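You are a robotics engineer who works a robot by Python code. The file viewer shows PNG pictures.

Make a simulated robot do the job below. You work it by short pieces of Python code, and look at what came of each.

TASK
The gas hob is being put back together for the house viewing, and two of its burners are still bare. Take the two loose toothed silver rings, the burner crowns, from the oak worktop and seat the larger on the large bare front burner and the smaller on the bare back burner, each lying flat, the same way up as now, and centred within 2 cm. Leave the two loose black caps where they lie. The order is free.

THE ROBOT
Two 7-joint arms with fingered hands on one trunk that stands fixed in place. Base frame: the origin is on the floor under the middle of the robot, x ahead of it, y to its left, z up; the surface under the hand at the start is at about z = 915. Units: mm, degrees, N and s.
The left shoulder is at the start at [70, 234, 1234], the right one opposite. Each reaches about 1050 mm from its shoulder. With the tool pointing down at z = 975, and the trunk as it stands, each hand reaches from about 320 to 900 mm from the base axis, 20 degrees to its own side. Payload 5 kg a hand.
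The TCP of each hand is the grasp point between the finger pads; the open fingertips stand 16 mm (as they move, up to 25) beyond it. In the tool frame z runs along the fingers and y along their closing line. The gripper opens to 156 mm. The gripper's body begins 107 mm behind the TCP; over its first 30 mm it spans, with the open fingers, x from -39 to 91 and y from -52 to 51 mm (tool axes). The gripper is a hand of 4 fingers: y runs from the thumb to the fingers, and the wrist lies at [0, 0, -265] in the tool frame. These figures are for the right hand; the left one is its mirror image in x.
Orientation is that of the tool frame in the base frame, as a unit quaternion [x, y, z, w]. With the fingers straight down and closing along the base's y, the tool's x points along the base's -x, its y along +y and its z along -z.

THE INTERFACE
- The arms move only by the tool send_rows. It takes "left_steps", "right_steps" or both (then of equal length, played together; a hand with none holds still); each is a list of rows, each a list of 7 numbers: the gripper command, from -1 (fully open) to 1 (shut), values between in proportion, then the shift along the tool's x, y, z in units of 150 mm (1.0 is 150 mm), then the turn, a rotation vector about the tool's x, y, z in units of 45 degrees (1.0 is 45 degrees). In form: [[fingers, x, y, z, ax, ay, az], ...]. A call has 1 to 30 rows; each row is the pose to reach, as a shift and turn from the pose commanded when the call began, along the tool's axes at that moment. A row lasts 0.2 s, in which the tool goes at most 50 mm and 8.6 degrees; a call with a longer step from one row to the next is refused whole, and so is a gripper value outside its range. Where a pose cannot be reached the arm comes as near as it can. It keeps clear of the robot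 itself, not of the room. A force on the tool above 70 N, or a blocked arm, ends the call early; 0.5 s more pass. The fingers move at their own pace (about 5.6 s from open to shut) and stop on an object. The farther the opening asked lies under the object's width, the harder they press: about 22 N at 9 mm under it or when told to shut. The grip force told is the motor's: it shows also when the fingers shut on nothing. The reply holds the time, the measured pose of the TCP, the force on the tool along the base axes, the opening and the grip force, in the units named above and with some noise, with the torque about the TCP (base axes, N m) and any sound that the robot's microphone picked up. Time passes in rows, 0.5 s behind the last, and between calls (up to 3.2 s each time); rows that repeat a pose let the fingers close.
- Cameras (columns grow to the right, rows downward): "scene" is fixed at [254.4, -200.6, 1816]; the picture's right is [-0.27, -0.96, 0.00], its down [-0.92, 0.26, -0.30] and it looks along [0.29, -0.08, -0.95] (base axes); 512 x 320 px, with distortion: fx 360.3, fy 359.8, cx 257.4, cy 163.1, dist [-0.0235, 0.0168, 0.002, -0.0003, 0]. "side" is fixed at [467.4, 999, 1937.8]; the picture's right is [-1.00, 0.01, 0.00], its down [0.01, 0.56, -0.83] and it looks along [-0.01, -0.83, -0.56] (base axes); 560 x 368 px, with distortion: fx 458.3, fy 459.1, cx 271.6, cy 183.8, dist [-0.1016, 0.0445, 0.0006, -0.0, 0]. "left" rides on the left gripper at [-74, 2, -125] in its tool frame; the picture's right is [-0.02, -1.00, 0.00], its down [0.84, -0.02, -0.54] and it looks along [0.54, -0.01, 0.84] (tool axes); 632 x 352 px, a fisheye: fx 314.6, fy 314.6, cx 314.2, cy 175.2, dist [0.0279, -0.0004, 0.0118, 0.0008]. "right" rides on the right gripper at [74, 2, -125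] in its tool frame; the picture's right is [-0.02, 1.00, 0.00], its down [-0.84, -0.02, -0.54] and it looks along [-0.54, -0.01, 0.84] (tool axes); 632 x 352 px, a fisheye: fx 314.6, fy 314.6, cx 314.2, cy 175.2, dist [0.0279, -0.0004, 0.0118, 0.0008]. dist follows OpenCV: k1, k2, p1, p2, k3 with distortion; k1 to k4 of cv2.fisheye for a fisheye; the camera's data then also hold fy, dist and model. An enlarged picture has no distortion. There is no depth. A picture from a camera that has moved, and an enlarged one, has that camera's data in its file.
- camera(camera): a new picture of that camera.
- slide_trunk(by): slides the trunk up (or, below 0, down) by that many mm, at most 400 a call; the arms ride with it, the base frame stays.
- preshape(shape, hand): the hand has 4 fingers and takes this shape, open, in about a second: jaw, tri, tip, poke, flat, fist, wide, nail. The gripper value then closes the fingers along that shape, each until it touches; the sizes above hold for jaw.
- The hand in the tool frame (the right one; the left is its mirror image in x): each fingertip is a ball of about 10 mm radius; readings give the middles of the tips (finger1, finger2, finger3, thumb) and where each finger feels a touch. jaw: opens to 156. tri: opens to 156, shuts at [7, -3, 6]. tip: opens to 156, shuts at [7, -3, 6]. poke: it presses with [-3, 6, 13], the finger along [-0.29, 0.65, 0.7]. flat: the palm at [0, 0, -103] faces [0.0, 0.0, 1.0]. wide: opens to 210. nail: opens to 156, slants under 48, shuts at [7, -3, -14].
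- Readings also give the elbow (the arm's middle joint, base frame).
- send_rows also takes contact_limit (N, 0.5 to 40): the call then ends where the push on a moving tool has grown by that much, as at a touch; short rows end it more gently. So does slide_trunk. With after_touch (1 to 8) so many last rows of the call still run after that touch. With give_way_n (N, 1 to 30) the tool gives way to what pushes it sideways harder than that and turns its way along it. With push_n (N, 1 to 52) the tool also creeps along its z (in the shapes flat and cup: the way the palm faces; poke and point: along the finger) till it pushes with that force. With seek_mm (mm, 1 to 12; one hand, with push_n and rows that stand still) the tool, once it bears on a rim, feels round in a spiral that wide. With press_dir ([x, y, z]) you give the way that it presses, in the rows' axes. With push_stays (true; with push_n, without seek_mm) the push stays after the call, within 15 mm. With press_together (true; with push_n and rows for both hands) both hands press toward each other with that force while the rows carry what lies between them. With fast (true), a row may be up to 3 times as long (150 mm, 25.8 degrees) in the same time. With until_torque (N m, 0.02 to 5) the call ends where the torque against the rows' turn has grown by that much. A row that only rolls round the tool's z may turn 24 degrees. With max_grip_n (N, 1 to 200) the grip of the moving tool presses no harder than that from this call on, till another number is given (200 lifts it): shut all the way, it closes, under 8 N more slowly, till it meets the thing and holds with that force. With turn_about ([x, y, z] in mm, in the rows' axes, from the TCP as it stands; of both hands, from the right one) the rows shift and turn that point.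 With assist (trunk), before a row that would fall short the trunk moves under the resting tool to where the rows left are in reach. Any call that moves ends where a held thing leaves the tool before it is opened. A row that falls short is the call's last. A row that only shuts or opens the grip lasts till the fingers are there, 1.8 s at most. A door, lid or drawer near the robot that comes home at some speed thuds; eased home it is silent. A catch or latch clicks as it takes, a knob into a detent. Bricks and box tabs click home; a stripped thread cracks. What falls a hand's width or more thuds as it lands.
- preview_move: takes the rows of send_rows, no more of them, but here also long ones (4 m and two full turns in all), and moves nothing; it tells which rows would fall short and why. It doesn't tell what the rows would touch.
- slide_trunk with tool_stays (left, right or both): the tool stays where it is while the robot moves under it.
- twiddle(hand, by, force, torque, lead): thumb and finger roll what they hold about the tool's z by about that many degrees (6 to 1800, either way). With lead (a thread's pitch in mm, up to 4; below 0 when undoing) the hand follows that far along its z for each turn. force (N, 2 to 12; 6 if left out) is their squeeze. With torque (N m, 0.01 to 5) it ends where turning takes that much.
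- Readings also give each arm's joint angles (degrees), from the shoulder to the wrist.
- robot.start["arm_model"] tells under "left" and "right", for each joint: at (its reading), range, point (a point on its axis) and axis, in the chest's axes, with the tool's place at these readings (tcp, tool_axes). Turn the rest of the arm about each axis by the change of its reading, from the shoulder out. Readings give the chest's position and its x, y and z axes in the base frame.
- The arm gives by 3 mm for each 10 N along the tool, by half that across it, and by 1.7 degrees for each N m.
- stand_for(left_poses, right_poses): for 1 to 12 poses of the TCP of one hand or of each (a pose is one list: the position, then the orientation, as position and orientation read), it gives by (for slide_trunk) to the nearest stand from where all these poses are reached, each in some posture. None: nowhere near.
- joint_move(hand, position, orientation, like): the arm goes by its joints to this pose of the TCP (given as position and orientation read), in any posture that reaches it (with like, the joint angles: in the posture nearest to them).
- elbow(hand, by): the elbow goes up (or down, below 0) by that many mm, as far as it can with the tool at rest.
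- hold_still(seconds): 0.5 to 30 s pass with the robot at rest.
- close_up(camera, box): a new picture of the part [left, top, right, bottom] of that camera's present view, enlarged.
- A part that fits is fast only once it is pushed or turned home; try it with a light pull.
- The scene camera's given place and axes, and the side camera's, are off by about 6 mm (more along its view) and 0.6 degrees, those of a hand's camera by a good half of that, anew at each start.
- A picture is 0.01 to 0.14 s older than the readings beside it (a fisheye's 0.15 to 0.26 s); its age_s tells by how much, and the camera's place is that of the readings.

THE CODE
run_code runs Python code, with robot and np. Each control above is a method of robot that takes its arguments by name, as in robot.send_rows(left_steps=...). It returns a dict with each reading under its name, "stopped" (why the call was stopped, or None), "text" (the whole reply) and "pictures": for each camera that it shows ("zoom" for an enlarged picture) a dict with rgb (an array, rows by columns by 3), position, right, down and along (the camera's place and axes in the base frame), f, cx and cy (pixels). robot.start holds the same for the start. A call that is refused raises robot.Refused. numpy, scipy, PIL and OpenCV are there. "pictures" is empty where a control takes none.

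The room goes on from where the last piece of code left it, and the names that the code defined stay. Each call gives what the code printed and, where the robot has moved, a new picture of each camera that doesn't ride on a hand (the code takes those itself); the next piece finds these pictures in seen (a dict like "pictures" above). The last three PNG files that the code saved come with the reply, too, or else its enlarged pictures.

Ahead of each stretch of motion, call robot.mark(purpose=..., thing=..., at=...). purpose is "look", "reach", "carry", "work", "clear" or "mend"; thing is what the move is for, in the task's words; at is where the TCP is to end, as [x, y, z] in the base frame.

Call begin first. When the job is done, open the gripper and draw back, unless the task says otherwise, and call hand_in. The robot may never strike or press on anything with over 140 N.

Request:
begin()

```text
The code runs in /workdir/runs/start0.
time: 0.0
left_position: [615.2, -45.8, 1141.3]
left_orientation: [0.0, 1.0, 0.0, 0.0]
left_contact_force: [0.5, -0.3, -0.5]
left_moment: [-0.01, 0.04, -0.03]
left_finger_gap: 156.1
left_grip_force: 0.0
left_shape: jaw
left_fingertips: [[-21.6, 88.2, 5.8], [21.8, 87.7, 6.3], [21.9, -88.0, 5.8], [-21.9, -87.4, 6.0]]
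left_joint angles: [98.4, 17.3, -78.7, 71.0, -86.7, 105.6, -35.0]
left_elbow: [410.7, 308.6, 1292.6]
right_position: [315.1, -431.8, 1120.5]
right_orientation: [0.0, 1.0, 0.0, -0.001]
right_contact_force: [-0.1, -0.1, 0.8]
right_moment: [0.0, 0.0, -0.01]
right_finger_gap: 155.8
right_grip_force: 0.0
right_shape: jaw
right_fingertips: [[22.2, 87.2, 6.0], [-22.2, 86.2, 6.0], [-22.0, -87.0, 7.0], [22.0, -86.9, 6.0]]
right_joint angles: [42.7, 146.7, -41.9, 130.5, -50.6, 77.3, 86.0]
right_elbow: [-102.5, -445.9, 1458.6]
trunk travel left (down, up): [-620.0, 320.0]
chest position: [-0.4, -1.6, 1232.5]
chest axes: [[1.0, 0.0002, -0.0001], [-0.0002, 1.0, 0.0002], [0.0001, -0.0002, 1.0]]
at 0 s; pictures: scene, side
```

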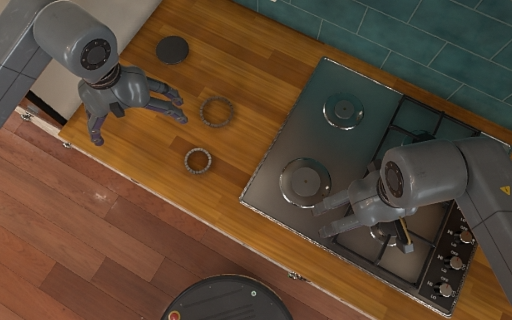

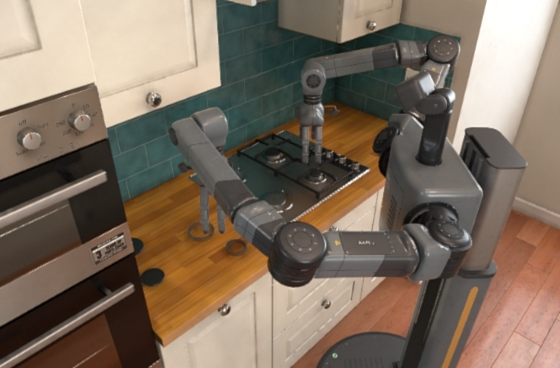

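```python
from PIL import Image
import cv2
print(robot.start.keys())
for k,v in robot.start['pictures'].items():
    print(k,{a:b for a,b in v.items() if a!='rgb'})
print(robot.start['arm_model'])
z1=robot.close_up(camera='scene',box=[165,85,255,185])['pictures']['zoom']
z2=robot.close_up(camera='scene',box=[260,80,380,220])['pictures']['zoom']
z3=robot.close_up(camera='side',box=[170,200,270,270])['pictures']['zoom']
for z in (z1,z2,z3): print(z['rgb'].shape,{a:b for a,b in z.items() if a!='rgb'})
```

```text
dict_keys(['stopped', 'text', 'time', 'left_position', 'left_orientation', 'left_contact_force', 'left_moment', 'left_finger_gap', 'left_grip_force', 'left_shape', 'left_fingertips', 'left_joint angles', 'left_elbow', 'right_position', 'right_orientation', 'right_contact_force', 'right_moment', 'right_finger_gap', 'right_grip_force', 'right_shape', 'right_fingertips', 'right_joint angles', 'right_elbow', 'trunk travel left (down, up)', 'chest position', 'chest axes', 'pictures', 'arm_model'])
scene {'position': array([ 254.4, -200.6, 1816. ]), 'right': array([-0.2733, -0.9619,  0.    ]), 'down': array([-0.9178,  0.2607, -0.2995]), 'along': array([ 0.2881, -0.0818, -0.9541]), 'f': 360.3, 'cx': 257.4, 'cy': 163.1, 'fy': 359.8, 'dist': array([-0.0235,  0.0168,  0.002 , -0.0003,  0.    ]), 'model': 'radial', 'age_s': 0.094}
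right {'position': array([ 242.9, -430.1, 1245. ]), 'right': array([2.330e-02, 9.997e-01, 2.000e-04]), 'down': array([ 0.8386, -0.0196,  0.5444]), 'along': array([ 0.5442, -0.0125, -0.8388]), 'f': 314.6, 'cx': 314.2, 'cy': 175.2, 'fy': 314.6, 'dist': array([ 0.0279, -0.0004,  0.0118,  0.0008]), 'model': 'fisheye', 'age_s': 0.159}
left {'position': array([ 689.8,  -43.3, 1266.7]), 'right': array([ 0.0243, -0.9997,  0.0012]), 'down': array([-0.8384, -0.0197,  0.5446]), 'along': array([-0.5445, -0.0142, -0.8387]), 'f': 314.6, 'cx': 314.2, 'cy': 175.2, 'fy': 314.6, 'dist': array([ 0.0279, -0.0004,  0.0118,  0.0008]), 'model': 'fisheye', 'age_s': 0.219}
side {'position': array([ 467.4,  999. , 1937.8]), 'right': array([-0.9999,  0.0117,  0.    ]), 'down': array([ 0.0066,  0.5616, -0.8274]), 'along': array([-0.0097, -0.8273, -0.5616]), 'f': 458.3, 'cx': 271.6, 'cy': 183.8, 'fy': 459.1, 'dist': array([-0.1016,  0.0445,  0.0006, -0.    ,  0.    ]), 'model': 'radial', 'age_s': 0.079}
{'left': {'at': [98.44, 17.33, -78.73, 71.02, -86.68, 105.61, -35.03], 'range': [[-66.0, 170.0], [-23.0, 147.0], [-147.0, 147.0], [2.0, 144.0], [-164.0, 164.0], [-115.0, 115.0], [-172.0, 172.0]], 'point': [[69.8, 157.2, 0.1], [69.8, 233.8, 0.1], [169.4, 265.2, 14.8], [410.2, 307.7, 57.1], [511.5, 220.4, 95.3], [615.0, -45.1, 172.7], [615.0, -45.2, 117.7]], 'axis': [[0.0, -1.0, 0.0002], [-0.147, 0.0002, 0.9891], [-0.9442, -0.2979, -0.1402], [0.2017, -0.1867, -0.9615], [-0.5532, 0.7884, -0.2692], [0.8186, 0.5744, 0.0], [-0.0001, 0.0002, 1.0]], 'slides': [False, False, False, False, False, False, False], 'tcp': [615.0, -45.2, -91.9], 'tool_axes': [[-1.0, -0.0004, -0.0001], [-0.0004, 1.0, -0.0002], [0.0001, -0.0002, -1.0]]}, 'right': {'at': [42.75, 146.68, -41.93, 130.53, -50.59, 77.3, 85.99], 'range': [[-66.0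, 170.0], [-23.0, 147.0], [-147.0, 147.0], [2.0, 144.0], [-164.0, 164.0], [-115.0, 115.0], [-172.0, 172.0]], 'point': [[69.8, -156.8, 0.1], [69.8, -233.4, 0.1], [10.0, -291.3, 64.8], [-103.4, -444.7, 223.5], [31.1, -479.5, 214.1], [315.4, -431.2, 151.0], [315.4, -431.2, 96.0]], 'axis': [[0.0, -1.0, 0.0002], [-0.7342, -0.0001, -0.6789], [-0.5673, -0.5493, 0.6136], [0.2132, 0.6217, 0.7536], [0.9732, -0.0674, -0.2197], [0.0691, 0.9976, -0.0001], [0.0002, -0.0001, -1.0]], 'slides': [False, False, False, False, False, False, False], 'tcp': [315.5, -431.2, -113.6], 'tool_axes': [[-1.0, -0.0008, -0.0002], [-0.0008, 1.0, -0.0001], [0.0002, -0.0001, -1.0]]}}
(320, 512, 3) {'position': array([ 254.4, -200.6, 1816. ]), 'right': array([-0.2733, -0.9619,  0.    ]), 'down': array([-0.9178,  0.2607, -0.2995]), 'along': array([ 0.2881, -0.0818, -0.9541]), 'f': 1147.4, 'cx': 407.4, 'cy': 250.1, 'age_s': 0.094}
(320, 512, 3) {'position': array([ 254.4, -200.6, 1816. ]), 'right': array([-0.2733, -0.9619,  0.    ]), 'down': array([-0.9178,  0.2607, -0.2995]), 'along': array([ 0.2881, -0.0818, -0.9541]), 'f': 819.1, 'cx': 112.9, 'cy': 190.2, 'age_s': 0.094}
(369, 560, 3) {'position': array([ 467.4,  999. , 1937.8]), 'right': array([-0.9999,  0.0117,  0.    ]), 'down': array([ 0.0066,  0.5616, -0.8274]), 'along': array([-0.0097, -0.8273, -0.5616]), 'f': 2396.7, 'cx': 551.9, 'cy': -84.5, 'age_s': 0.079}
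at 0 s; pictures: 002_zoom.png, 003_zoom.png, 004_zoom.png
```

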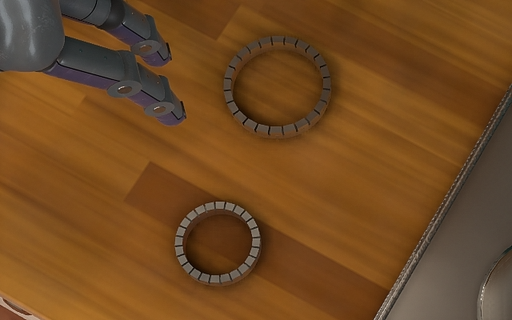

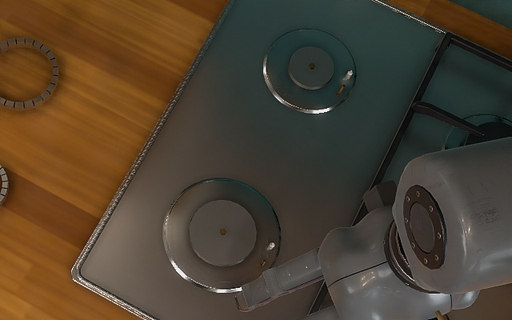

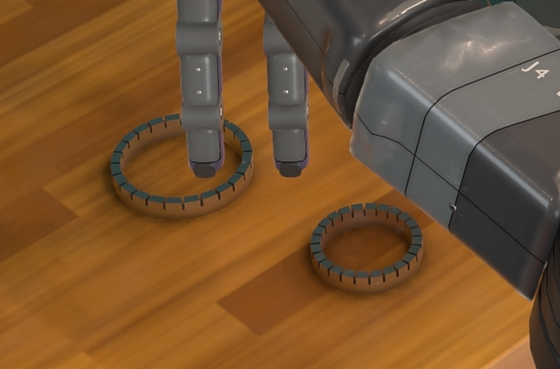

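```python
L0=robot.camera(camera='left')['pictures']['left']
R0=robot.camera(camera='right')['pictures']['right']
def save(im,name,s=2):
    Image.fromarray(im).resize((im.shape[1]*s,im.shape[0]*s),Image.LANCZOS).save(name)
save(L0['rgb'],'l0.png');save(R0['rgb'],'r0.png')
z4=robot.close_up(camera='side',box=[215,130,375,235])['pictures']['zoom']
save(z4['rgb'],'z4.png')
```

```text
at 0 s; pictures: l0.png, r0.png, z4.png
```

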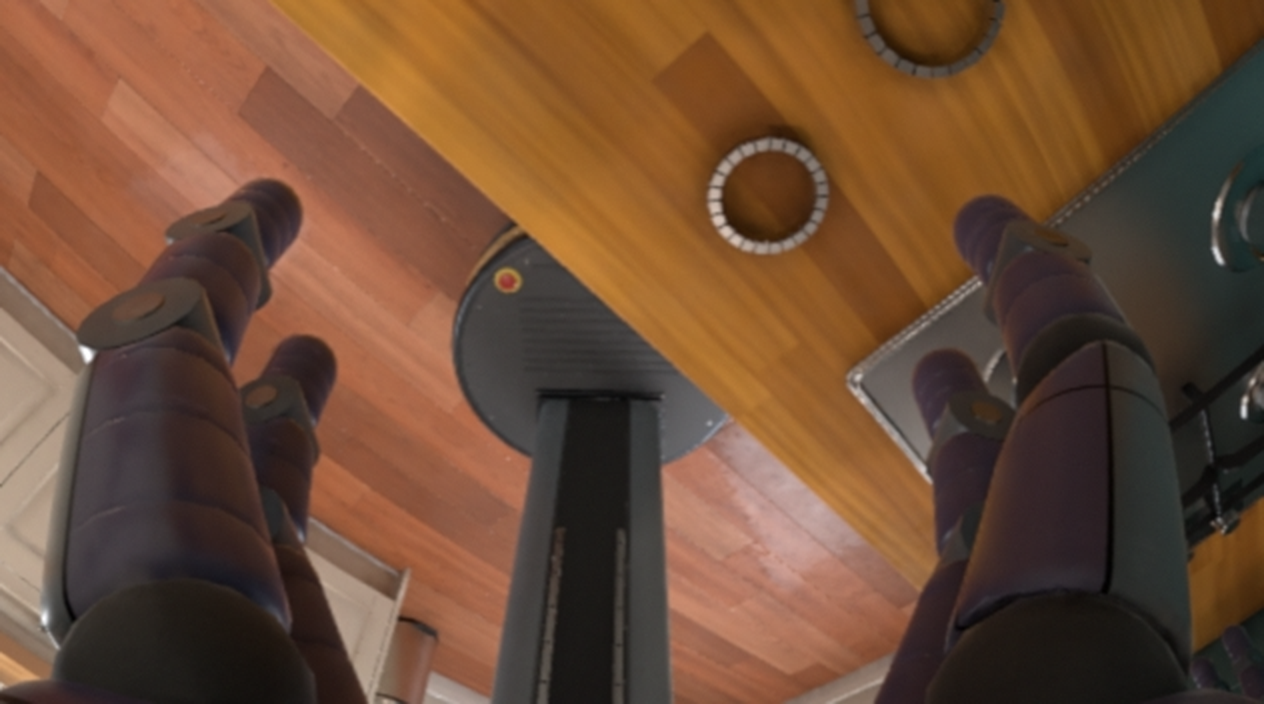

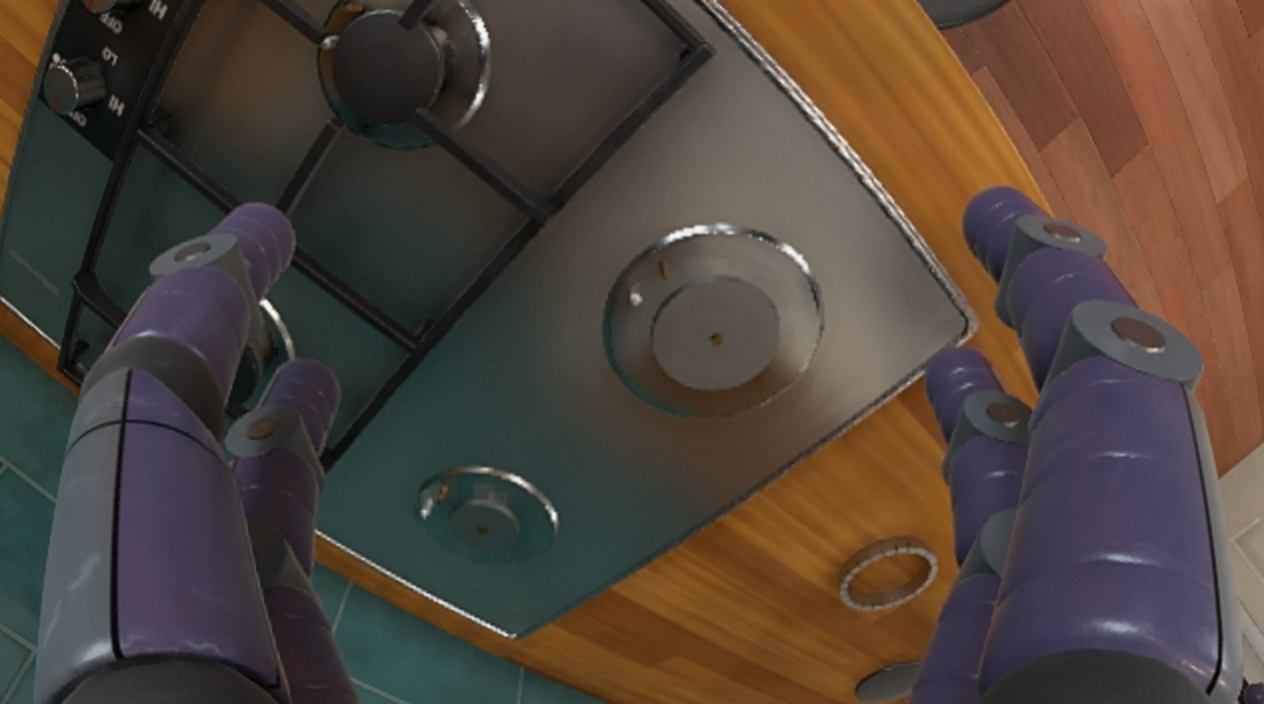

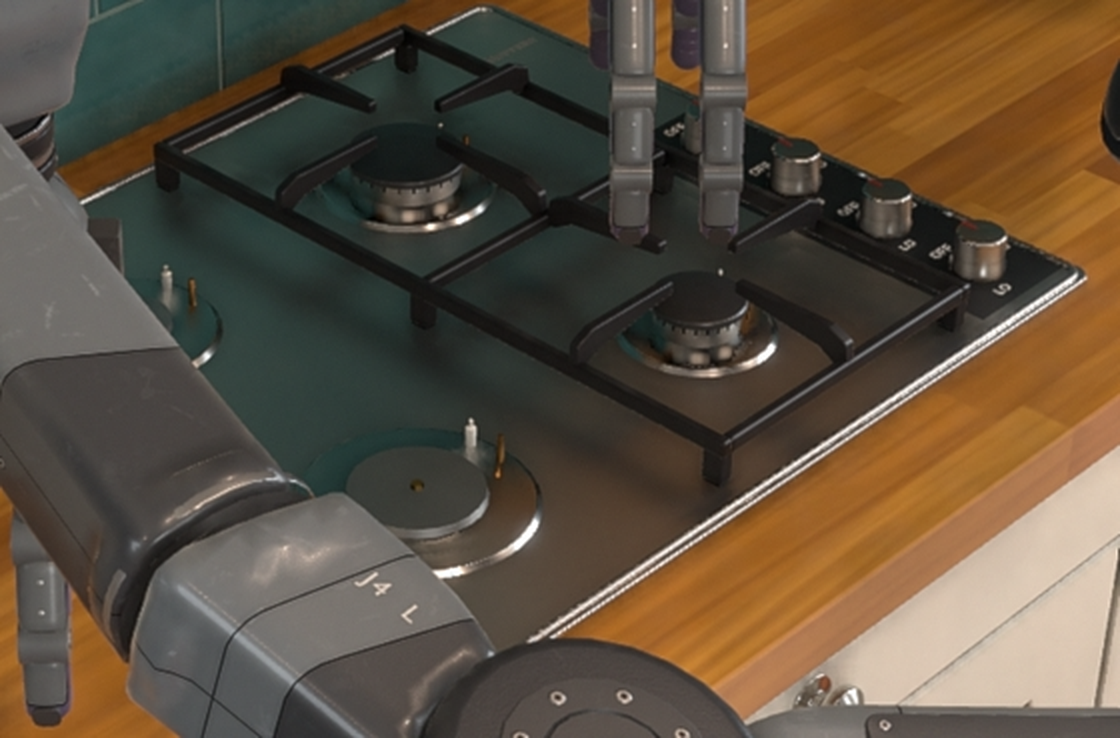

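```python
def zoom(cam,box):
    return robot.close_up(camera=cam,box=box)['pictures']['zoom']
zb1=zoom('scene',[265,155,345,210])
zb2=zoom('scene',[305,85,385,140])
zb3=zoom('side',[230,175,320,235])
save(zb1['rgb'],'a.png');save(zb2['rgb'],'b.png');save(zb3['rgb'],'c.png')
```

```text
at 0 s; pictures: a.png, b.png, c.png
```

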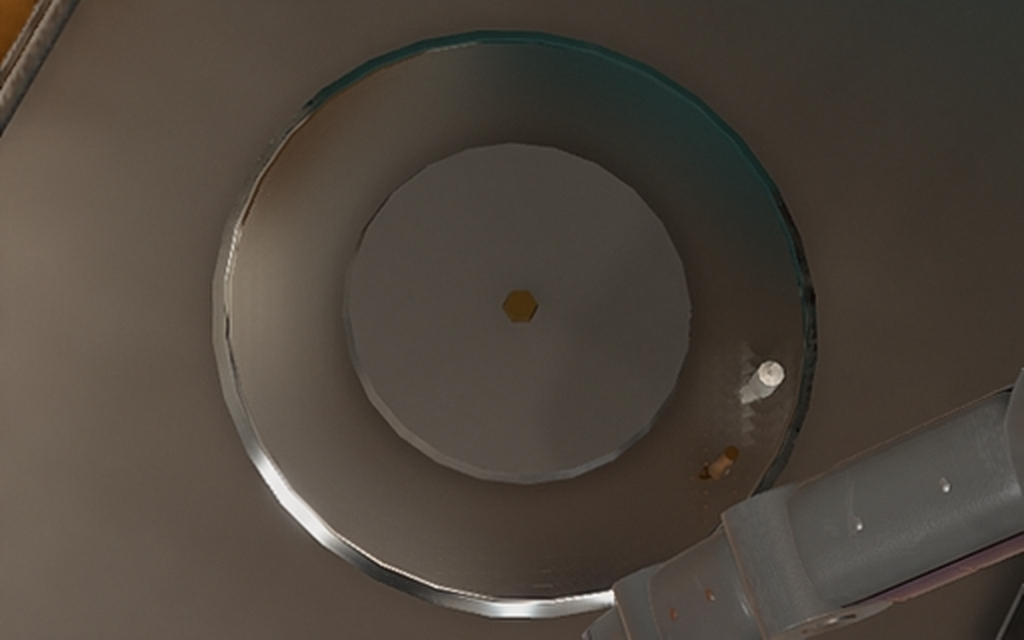

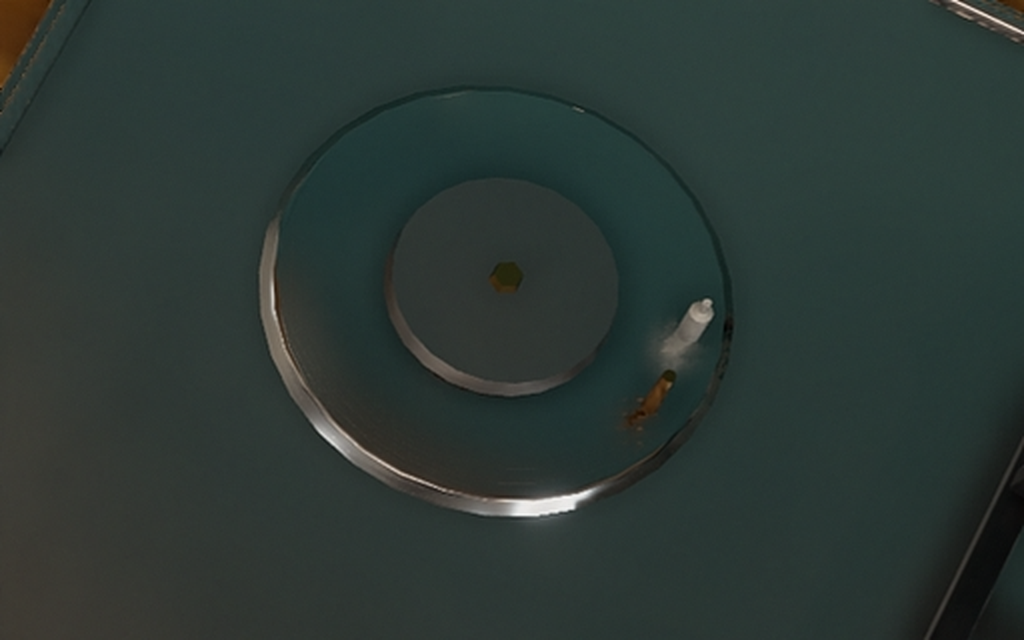

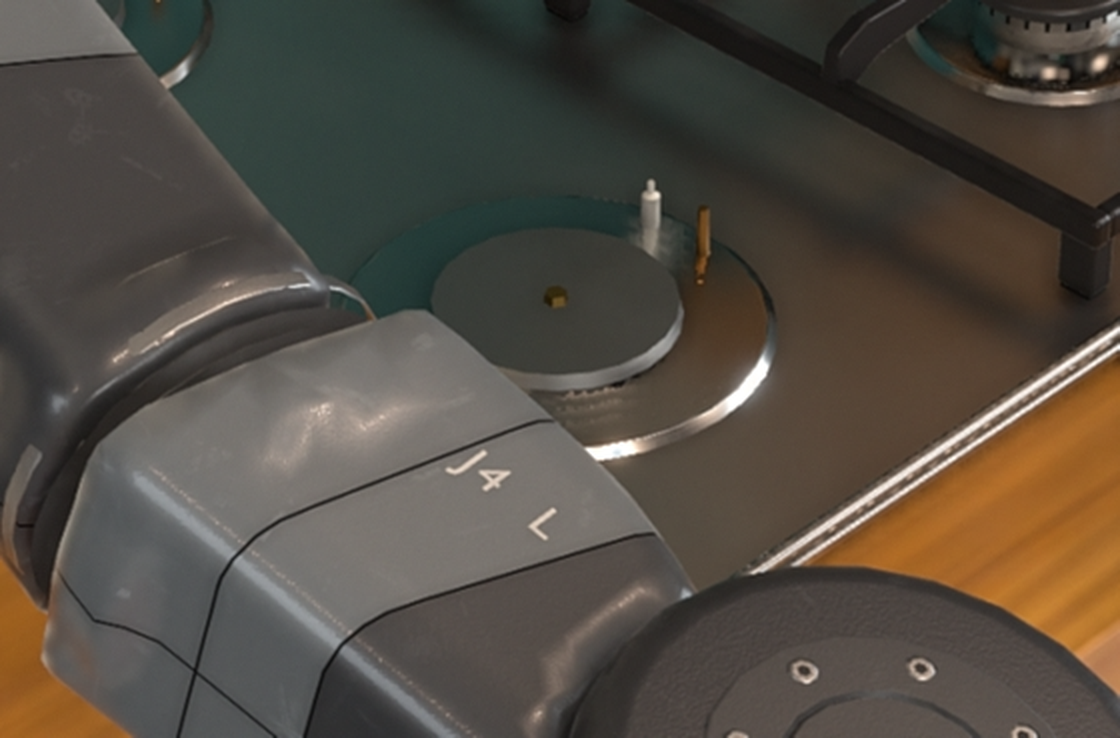

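```python
zr1=zoom('right',[290,105,425,215])
zr2=zoom('right',[195,225,295,290])
zs1=zoom('side',[255,140,345,200])
save(zr1['rgb'],'a.png');save(zr2['rgb'],'b.png');save(zs1['rgb'],'c.png')
```

```text
at 0 s; pictures: a.png, b.png, c.png
```

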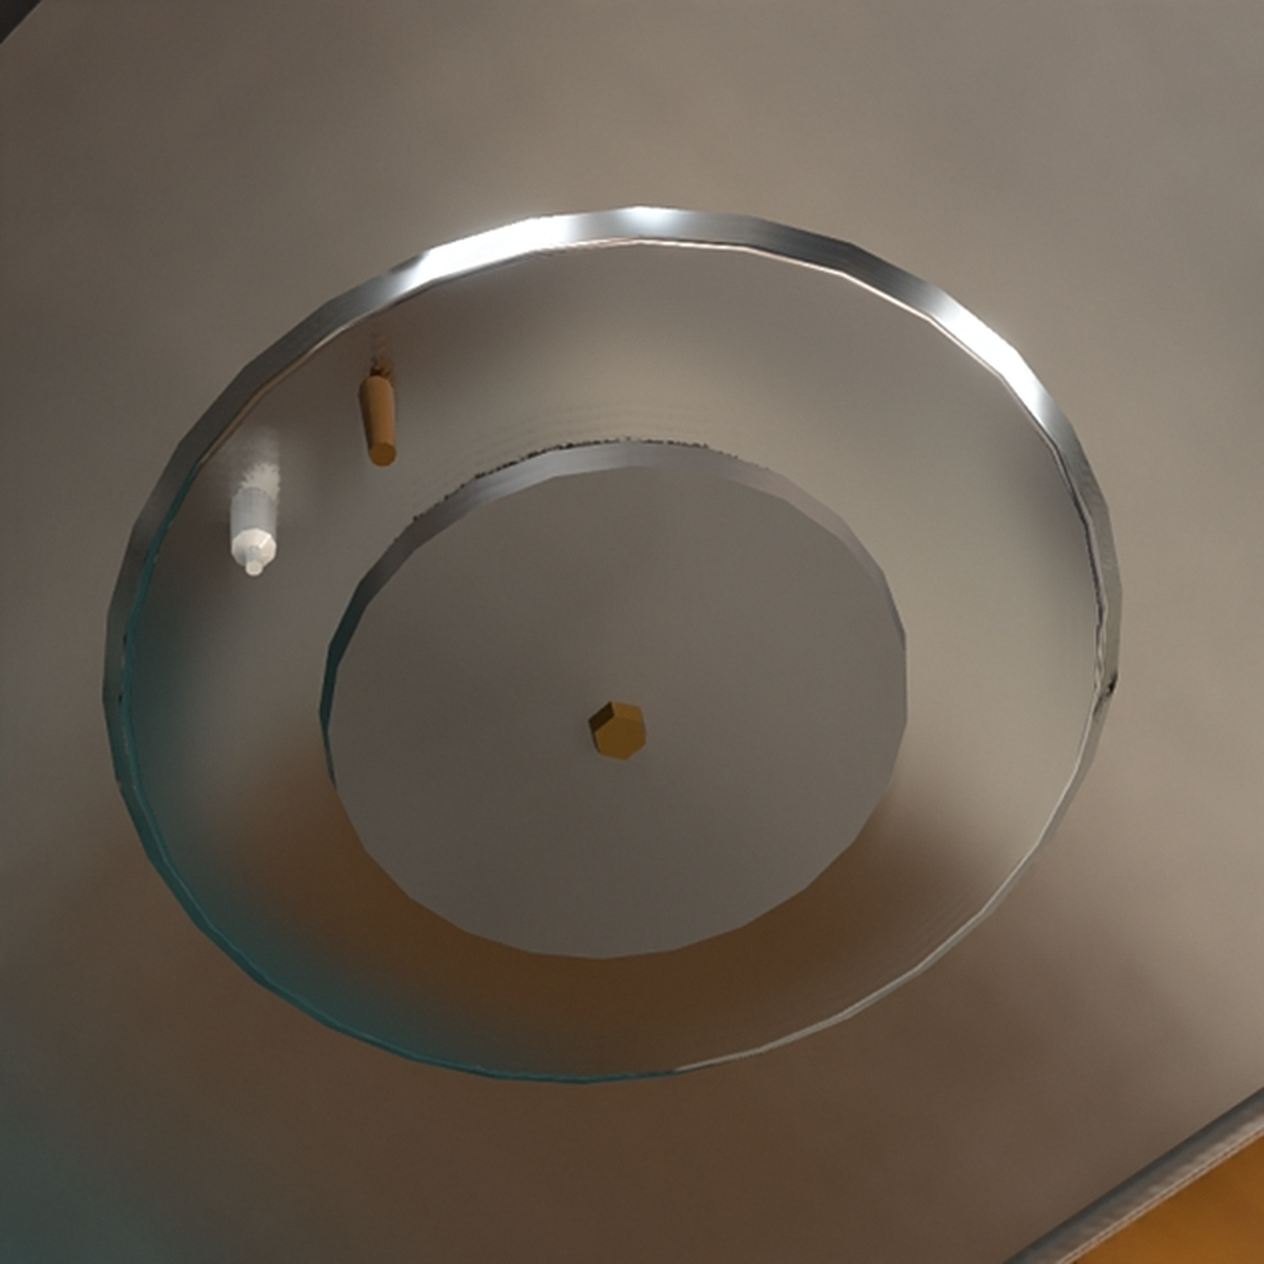

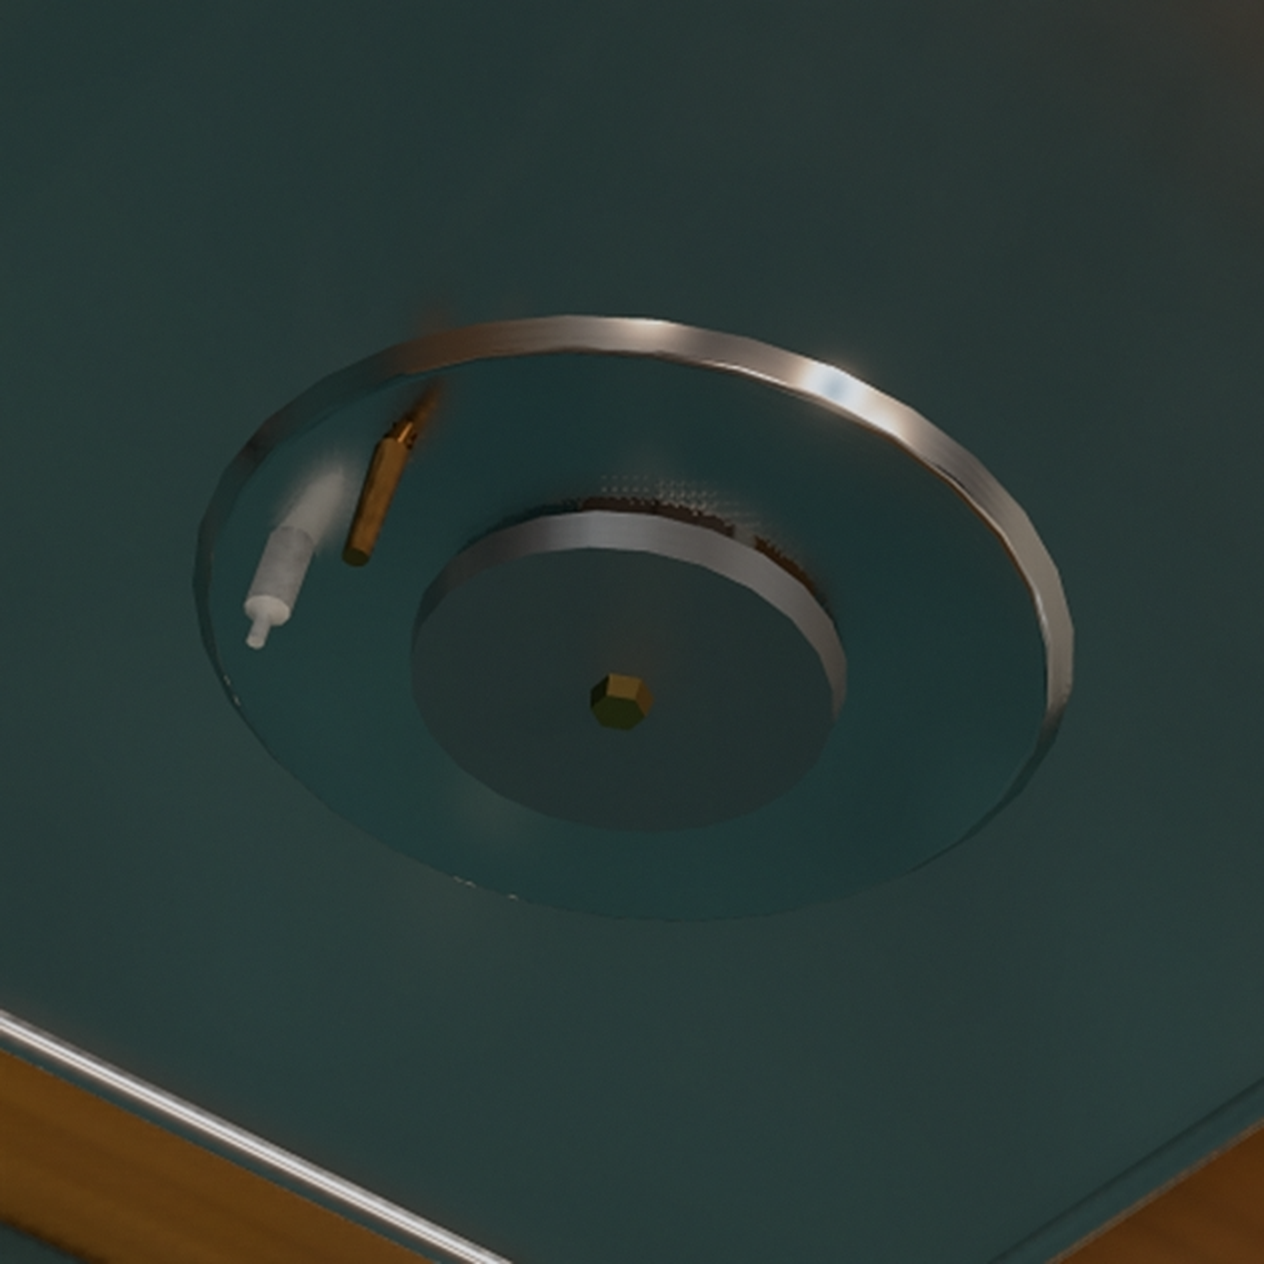

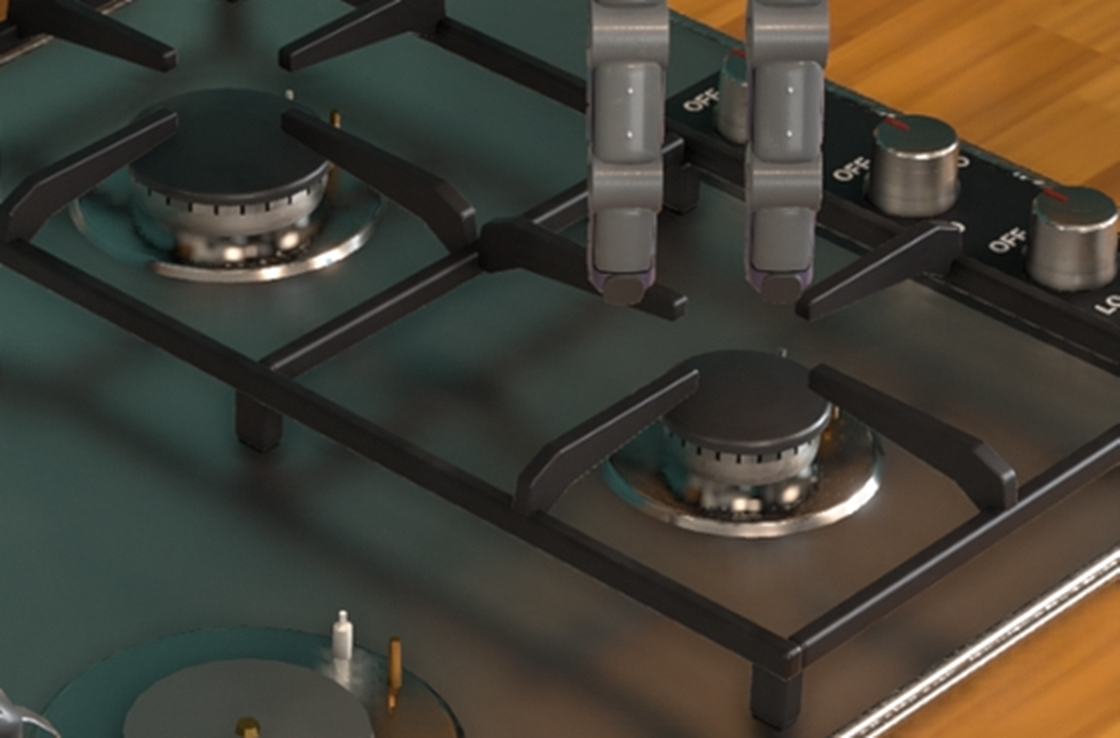

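```python
zA=zoom('scene',[185,88,250,136])
zB=zoom('scene',[166,136,231,184])
zC=zoom('left',[345,60,425,135])
save(zA['rgb'],'a.png');save(zB['rgb'],'b.png');save(zC['rgb'],'c.png')
for z in (zA,zB,zC,zb1,zb2,zr1,zr2): print(z['rgb'].shape,{a:b for a,b in z.items() if a!='rgb'})
```

```text
(320, 512, 3) {'position': array([ 254.4, -200.6, 1816. ]), 'right': array([-0.2733, -0.9619,  0.    ]), 'down': array([-0.9178,  0.2607, -0.2995]), 'along': array([ 0.2881, -0.0818, -0.9541]), 'f': 2388.0, 'cx': 520.9, 'cy': 500.1, 'age_s': 0.094}
(320, 512, 3) {'position': array([ 254.4, -200.6, 1816. ]), 'right': array([-0.2733, -0.9619,  0.    ]), 'down': array([-0.9178,  0.2607, -0.2995]), 'along': array([ 0.2881, -0.0818, -0.9541]), 'f': 2392.1, 'cx': 647.6, 'cy': 180.9, 'age_s': 0.094}
(632, 632, 3) {'position': array([ 689.8,  -43.3, 1266.7]), 'right': array([ 0.0243, -0.9997,  0.0012]), 'down': array([-0.8384, -0.0197,  0.5446]), 'along': array([-0.5445, -0.0142, -0.8387]), 'f': 2227.7, 'cx': -220.1, 'cy': 902.1, 'age_s': 0.219}
(320, 512, 3) {'position': array([ 254.4, -200.6, 1816. ]), 'right': array([-0.2733, -0.9619,  0.    ]), 'down': array([-0.9178,  0.2607, -0.2995]), 'along': array([ 0.2881, -0.0818, -0.9541]), 'f': 2091.8, 'cx': -20.7, 'cy': 47.3, 'age_s': 0.094}
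(320, 512, 3) {'position': array([ 254.4, -200.6, 1816. ]), 'right': array([-0.2733, -0.9619,  0.    ]), 'down': array([-0.9178,  0.2607, -0.2995]), 'along': array([ 0.2881, -0.0818, -0.9541]), 'f': 2076.1, 'cx': -250.7, 'cy': 453.5, 'age_s': 0.094}
(632, 632, 3) {'position': array([ 242.9, -430.1, 1245. ]), 'right': array([2.330e-02, 9.997e-01, 2.000e-04]), 'down': array([ 0.8386, -0.0196,  0.5444]), 'along': array([ 0.5442, -0.0125, -0.8388]), 'f': 1403.4, 'cx': 109.6, 'cy': 388.6, 'age_s': 0.159}
(632, 632, 3) {'position': array([ 242.9, -430.1, 1245. ]), 'right': array([2.330e-02, 9.997e-01, 2.000e-04]), 'down': array([ 0.8386, -0.0196,  0.5444]), 'along': array([ 0.5442, -0.0125, -0.8388]), 'f': 1792.9, 'cx': 742.4, 'cy': -184.8, 'age_s': 0.159}
at 0 s; pictures: a.png, b.png, c.png
```

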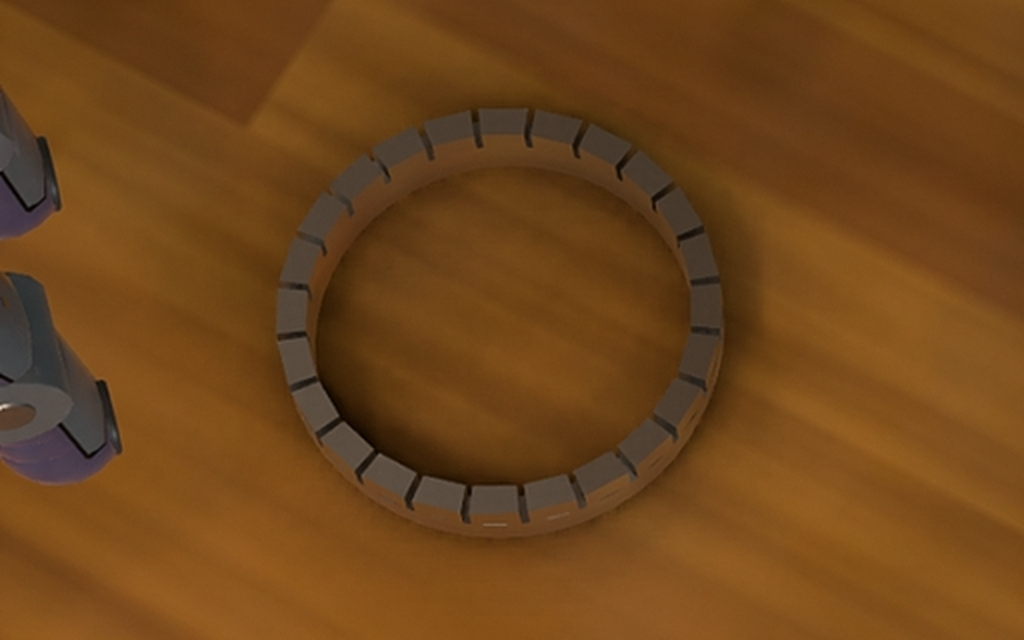

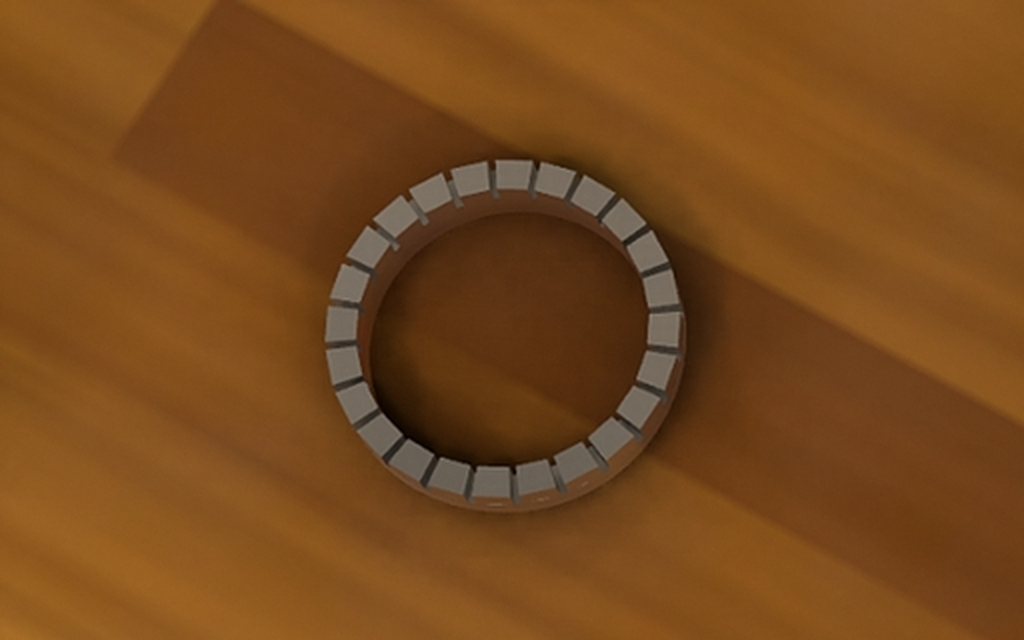

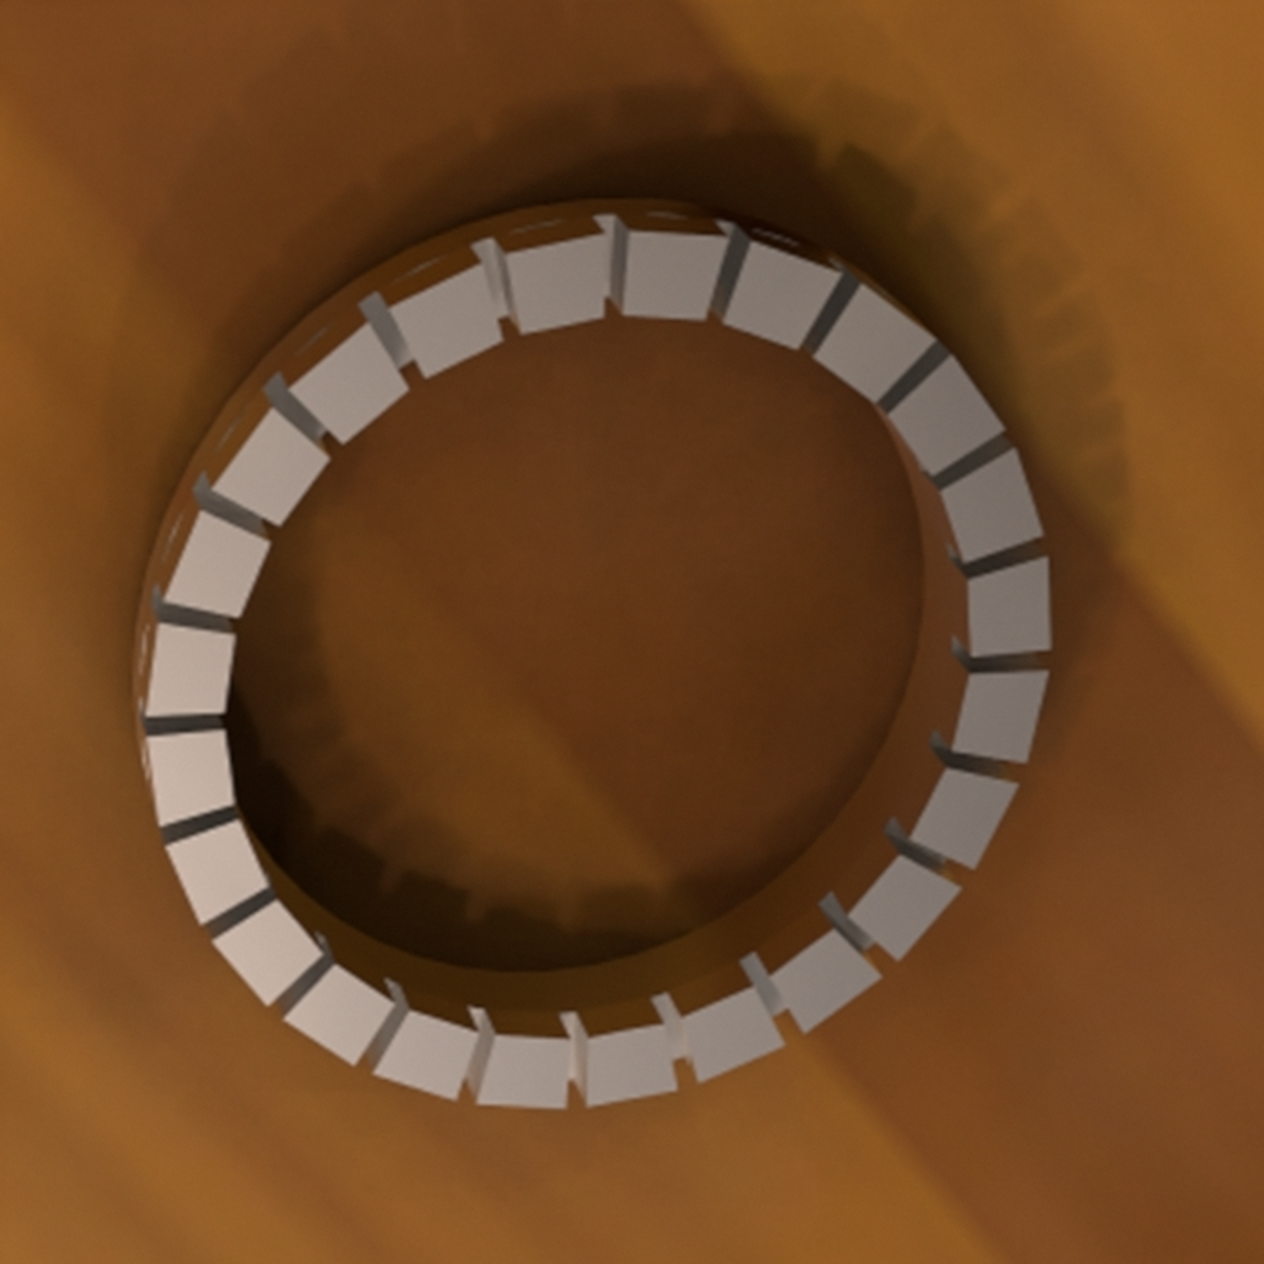

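```python
from scipy.optimize import least_squares
from scipy.spatial.transform import Rotation as Rot
def ray(c,u,v,s=1):
    u=(u+.5)/s-.5; v=(v+.5)/s-.5
    K=np.array([[c['f'],0,c['cx']],[0,c.get('fy',c['f']),c['cy']],[0,0,1.]])
    p=np.array([[[u,v]]],float)
    if c.get('model')=='fisheye': x,y=cv2.fisheye.undistortPoints(p,K,np.array(c['dist'],float))[0,0]
    elif 'dist' in c: x,y=cv2.undistortPoints(p,K,np.array(c['dist'],float))[0,0]
    else: x,y=(u-c['cx'])/c['f'],(v-c['cy'])/c['f']
    d=x*np.array(c['right'])+y*np.array(c['down'])+np.array(c['along'])
    return np.array(c['position'],float),d/np.linalg.norm(d)
def onz(c,u,v,z,s=1):
    o,d=ray(c,u,v,s); return o+d*(z-o[2])/d[2]
def proj(c,P,s=1):
    P=np.atleast_2d(P)-np.array(c['position'])
    M=np.array([c['right'],c['down'],c['along']]); q=P@np.linalg.inv(M)
    K=np.array([[c['f'],0,c['cx']],[0,c.get('fy',c['f']),c['cy']],[0,0,1.]])
    if c.get('model')=='fisheye': uv=cv2.fisheye.projectPoints(q[None].astype(float),np.zeros(3),np.zeros(3),K,np.array(c['dist'],float))[0][0]
    else: uv=cv2.projectPoints(q.astype(float),np.zeros(3),np.zeros(3),K,np.array(c.get('dist',np.zeros(5)),float))[0][:,0]
    return (uv+.5)*s-.5
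def tri(rs):
    A=np.zeros((3,3));b=np.zeros(3)
    for o,d in rs:
        M=np.eye(3)-np.outer(d,d);A+=M;b+=M@o
    p=np.linalg.solve(A,b)
    return p,[round(float(np.linalg.norm(np.cross(p-o,d))),1) for o,d in rs]
def circ(c,pts,z,s=2):
    P=np.array([onz(c,u,v,z,s)[:2] for u,v in pts])
    r=least_squares(lambda x:np.linalg.norm(P-x[:2],axis=1)-x[2],[*P.mean(0),30])
    return np.round(r.x[:2],1),round(2*r.x[2],1),round(float(np.std(r.fun)),2)
np.set_printoptions(precision=1,suppress=True)
Aout=[(503,108),(607,134),(686,203),(722,305),(688,410),(605,478),(495,512),(385,481),(303,410),(277,310),(315,215),(395,138)]
Ain=[(503,135),(596,159),(666,216),(691,305),(665,398),(595,461),(495,486),(396,463),(328,402),(308,311),(334,221),(406,162)]
Bout=[(514,160),(600,183),(660,247),(681,329),(648,415),(578,475),(490,498),(405,474),(345,409),(326,323),(358,240),(427,181)]
Bin=[(514,190),(586,208),(635,258),(649,329),(625,400),(567,452),(493,467),(418,449),(372,397),(358,324),(383,255),(436,207)]
Cout=[(677,232),(793,254),(897,313),(977,393),(1029,491),(1050,603),(1038,716),(997,827),(930,924),(842,1005),(741,1064),(632,1099),(521,1106),(416,1086),(320,1043),(240,974),(184,885),(154,780),(153,670),(184,559),(243,452),(328,361),(435,286),(553,243)]
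Cin=[(664,318),(761,337),(845,379),(911,444),(955,523),(970,615),(959,711),(928,801),(873,886),(802,954),(716,1003),(626,1031),(531,1037),(441,1023),(361,984),(296,929),(252,855),(228,768),(231,673),(255,578),(304,492),(376,417),(463,359),(562,325)]
for z in (925,930,935):
    print(z,'A',circ(zA,Aout,z),circ(zA,Ain,z)); print('  B',circ(zB,Bout,z),circ(zB,Bin,z)); print('  C',circ(zC,Cout,z),circ(zC,Cin,z))
print('jet1',tri([ray(zb1,520,305,2),ray(zr1,620,737,2),ray(zb3,556,291,2)]), tri([ray(zb1,520,305,2),ray(zr1,620,737,2)]))
print('jet2',tri([ray(zb2,507,275,2),ray(zr2,618,713,2)]))
D1s=[(513,143),(598,163),(665,222),(691,305),(673,385),(611,448),(527,473),(443,452),(375,391),(349,310),(369,228),(430,166)]
D1r=[(633,466),(772,496),(872,582),(907,712),(855,838),(742,927),(600,959),(460,926),(361,839),(329,715),(370,592),(488,502)]
D2s=[(500,178),(557,191),(600,226),(619,280),(604,333),(566,369),(511,382),(454,368),(408,330),(392,280),(404,227),(444,191)]
D2r=[(600,547),(706,560),(795,615),(834,700),(808,770),(735,819),(650,831),(550,815),(460,764),(412,680),(430,608),(503,562)]
for z in (925,930,935):
    print(z,'D1',circ(zb1,D1s,z),circ(zr1,D1r,z)); print('   D2',circ(zb2,D2s,z),circ(zr2,D2r,z))
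```

```text
925 A (array([ 697. , -210.7]), np.float64(89.9), 0.55) (array([ 696.6, -210.5]), np.float64(79.0), 0.31)
  B (array([ 572.9, -129.8]), np.float64(69.1), 0.22) (array([ 572.7, -129.9]), np.float64(57.4), 0.22)
  C (array([ 574.1, -128.1]), np.float64(70.2), 0.11) (array([ 574.1, -128. ]), np.float64(58.2), 0.1)
930 A (array([ 694.5, -210.7]), np.float64(89.4), 0.55) (array([ 694.1, -210.4]), np.float64(78.6), 0.31)
  B (array([ 571.1, -130.2]), np.float64(68.7), 0.22) (array([ 570.9, -130.3]), np.float64(57.1), 0.22)
  C (array([ 575.8, -126.9]), np.float64(69.2), 0.11) (array([ 575.8, -126.8]), np.float64(57.4), 0.1)
935 A (array([ 692. , -210.6]), np.float64(88.9), 0.55) (array([ 691.7, -210.4]), np.float64(78.1), 0.31)
  B (array([ 569.3, -130.6]), np.float64(68.3), 0.22) (array([ 569.1, -130.7]), np.float64(56.8), 0.22)
  C (array([ 577.5, -125.7]), np.float64(68.2), 0.11) (array([ 577.5, -125.6]), np.float64(56.5), 0.1)
jet1 (array([ 440.5, -381.4,  933.4]), [1.3, 0.8, 0.7]) (array([ 442.3, -381.5,  929.5]), [0.1, 0.1])
jet2 (array([ 605.2, -547.1,  935.5]), [2.2, 2.2])
925 D1 (array([ 443.1, -382.4]), np.float64(74.9), 0.28) (array([ 443.5, -381.4]), np.float64(77.5), 0.28)
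   D2 (array([ 608.2, -548. ]), np.float64(53.4), 0.3) (array([ 614.4, -552.1]), np.float64(55.6), 0.33)
930 D1 (array([ 442.1, -381.3]), np.float64(74.4), 0.28) (array([ 440.3, -382.2]), np.float64(76.3), 0.27)
   D2 (array([ 606.2, -546. ]), np.float64(53.1), 0.3) (array([ 608.6, -550.2]), np.float64(54.7), 0.32)
935 D1 (array([ 441. , -380.3]), np.float64(74.0), 0.28) (array([ 437.2, -383. ]), np.float64(75.1), 0.27)
   D2 (array([ 604.2, -544.1]), np.float64(52.8), 0.3) (array([ 602.8, -548.3]), np.float64(53.8), 0.32)
at 0 s; pictures: none, as the robot has not moved
```

```python
Cbot=[(922,560),(914,660),(877,760),(800,860),(700,928),(600,963),(520,971),(420,960),(340,928),(280,880)]
for z in (912,914,916,918): print(z,circ(zC,Cbot,z))
print('top',circ(zC,Cin,930))
D2b=[(600,510),(700,523),(790,572),(845,660),(480,538),(425,590),(540,516),(828,612)]
D1b=[(631,441),(705,447),(772,470),(560,447),(485,474),(420,518),(362,580),(330,645),(320,712)]
for z in (926,928,930,932): print(z,circ(zr2,D2b,z),circ(zr1,D1b,z))
dish1=[(642,238),(748,246),(846,273),(933,319),(1004,380),(1057,453),(1090,540),(1098,640),(535,251),(432,283),(337,334),(255,400),(192,477),(147,566),(127,660)]
dish1b=[(642,206),(752,215),(852,243),(943,290),(1018,352),(1073,428),(1108,510),(1122,600),(533,217),(425,250),(327,303),(243,366),(178,444),(130,532),(106,620)]
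for z in (920,924,928,932): print(z,circ(zr1,dish1,z),circ(zr1,dish1b,z))
ig1=tri([ray(zb1,773,372,2),ray(zr1,253,569,2),ray(zb3,651,181,2)]);pr1=tri([ray(zb1,731,453,2),ray(zr1,383,455,2),ray(zb3,704,208,2)])
ig2=tri([ray(zb2,707,302,2),ray(zr2,256,642,2)]);pr2=tri([ray(zb2,669,375,2),ray(zr2,356,556,2)])
for p,c in ((ig1,[440.5,-381.4]),(pr1,[440.5,-381.4]),(ig2,[605.2,-547.1]),(pr2,[605.2,-547.1])):
    d=p[0][:2]-c; print(p,np.linalg.norm(d),np.degrees(np.arctan2(d[1],d[0])))
S0=robot.start['pictures']['scene']
print('hob',onz(S0,239,202,920),onz(S0,324,57,920),onz(S0,449,317,920),'wall',onz(S0,232,0,915),onz(S0,511,138,915))
def quat(yaw): return (Rot.from_euler('z',yaw,degrees=True)*Rot.from_quat([0,1,0,0])).as_quat()
q=list(quat(45))
print(robot.stand_for(right_poses=[[694,-210,940]+q,[572,-129,940]+q,[441,-381,950]+q,[605,-547,950]+q])['text'])
```

```text
912 (array([ 574.6, -127.5]), np.float64(58.7), 0.17)
914 (array([ 575.3, -127. ]), np.float64(58.4), 0.17)
916 (array([ 575.9, -126.5]), np.float64(58.0), 0.17)
918 (array([ 576.6, -126. ]), np.float64(57.7), 0.17)
top (array([ 575.8, -126.8]), np.float64(57.4), 0.1)
926 (array([ 607.2, -549.9]), np.float64(56.0), 0.11) (array([ 439.5, -382.2]), np.float64(78.0), 0.13)
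928 (array([ 604.9, -549.1]), np.float64(55.6), 0.11) (array([ 438.3, -382.5]), np.float64(77.5), 0.13)
930 (array([ 602.7, -548.4]), np.float64(55.3), 0.11) (array([ 437.1, -382.8]), np.float64(77.0), 0.12)
932 (array([ 600.4, -547.6]), np.float64(54.9), 0.11) (array([ 435.8, -383.1]), np.float64(76.5), 0.12)
920 (array([ 441.5, -381.7]), np.float64(130.8), 0.16) (array([ 440.3, -382.1]), np.float64(136.9), 0.09)
924 (array([ 439. , -382.3]), np.float64(129.2), 0.16) (array([ 437.9, -382.6]), np.float64(135.2), 0.09)
928 (array([ 436.6, -382.9]), np.float64(127.6), 0.16) (array([ 435.5, -383.2]), np.float64(133.5), 0.09)
932 (array([ 434.1, -383.5]), np.float64(125.9), 0.16) (array([ 433.1, -383.8]), np.float64(131.8), 0.08)
(array([ 410.2, -428.5,  940.7]), [1.8, 1.4, 0.7]) 56.00557078533654 -122.77485480980658
(array([ 394.9, -413.1,  941.4]), [1.9, 1.1, 1.1]) 55.54280739998742 -145.16446279758497
(array([ 582.9, -586.5,  942.8]), [2.4, 2.4]) 45.27665739972023 -119.47456063824872
(array([ 568.1, -571.4,  942.8]), [2.3, 2.3]) 44.36495114150794 -146.7630175549442
hob [ 438.7 -204.7  920. ] [ 781.7 -550.1  920. ] [  45.7 -601.6  920. ] wall [1055.1 -346.8  915. ] [ 408.6 -957.2  915. ]
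by: -200.0
at 0 s; pictures: scene, side
```

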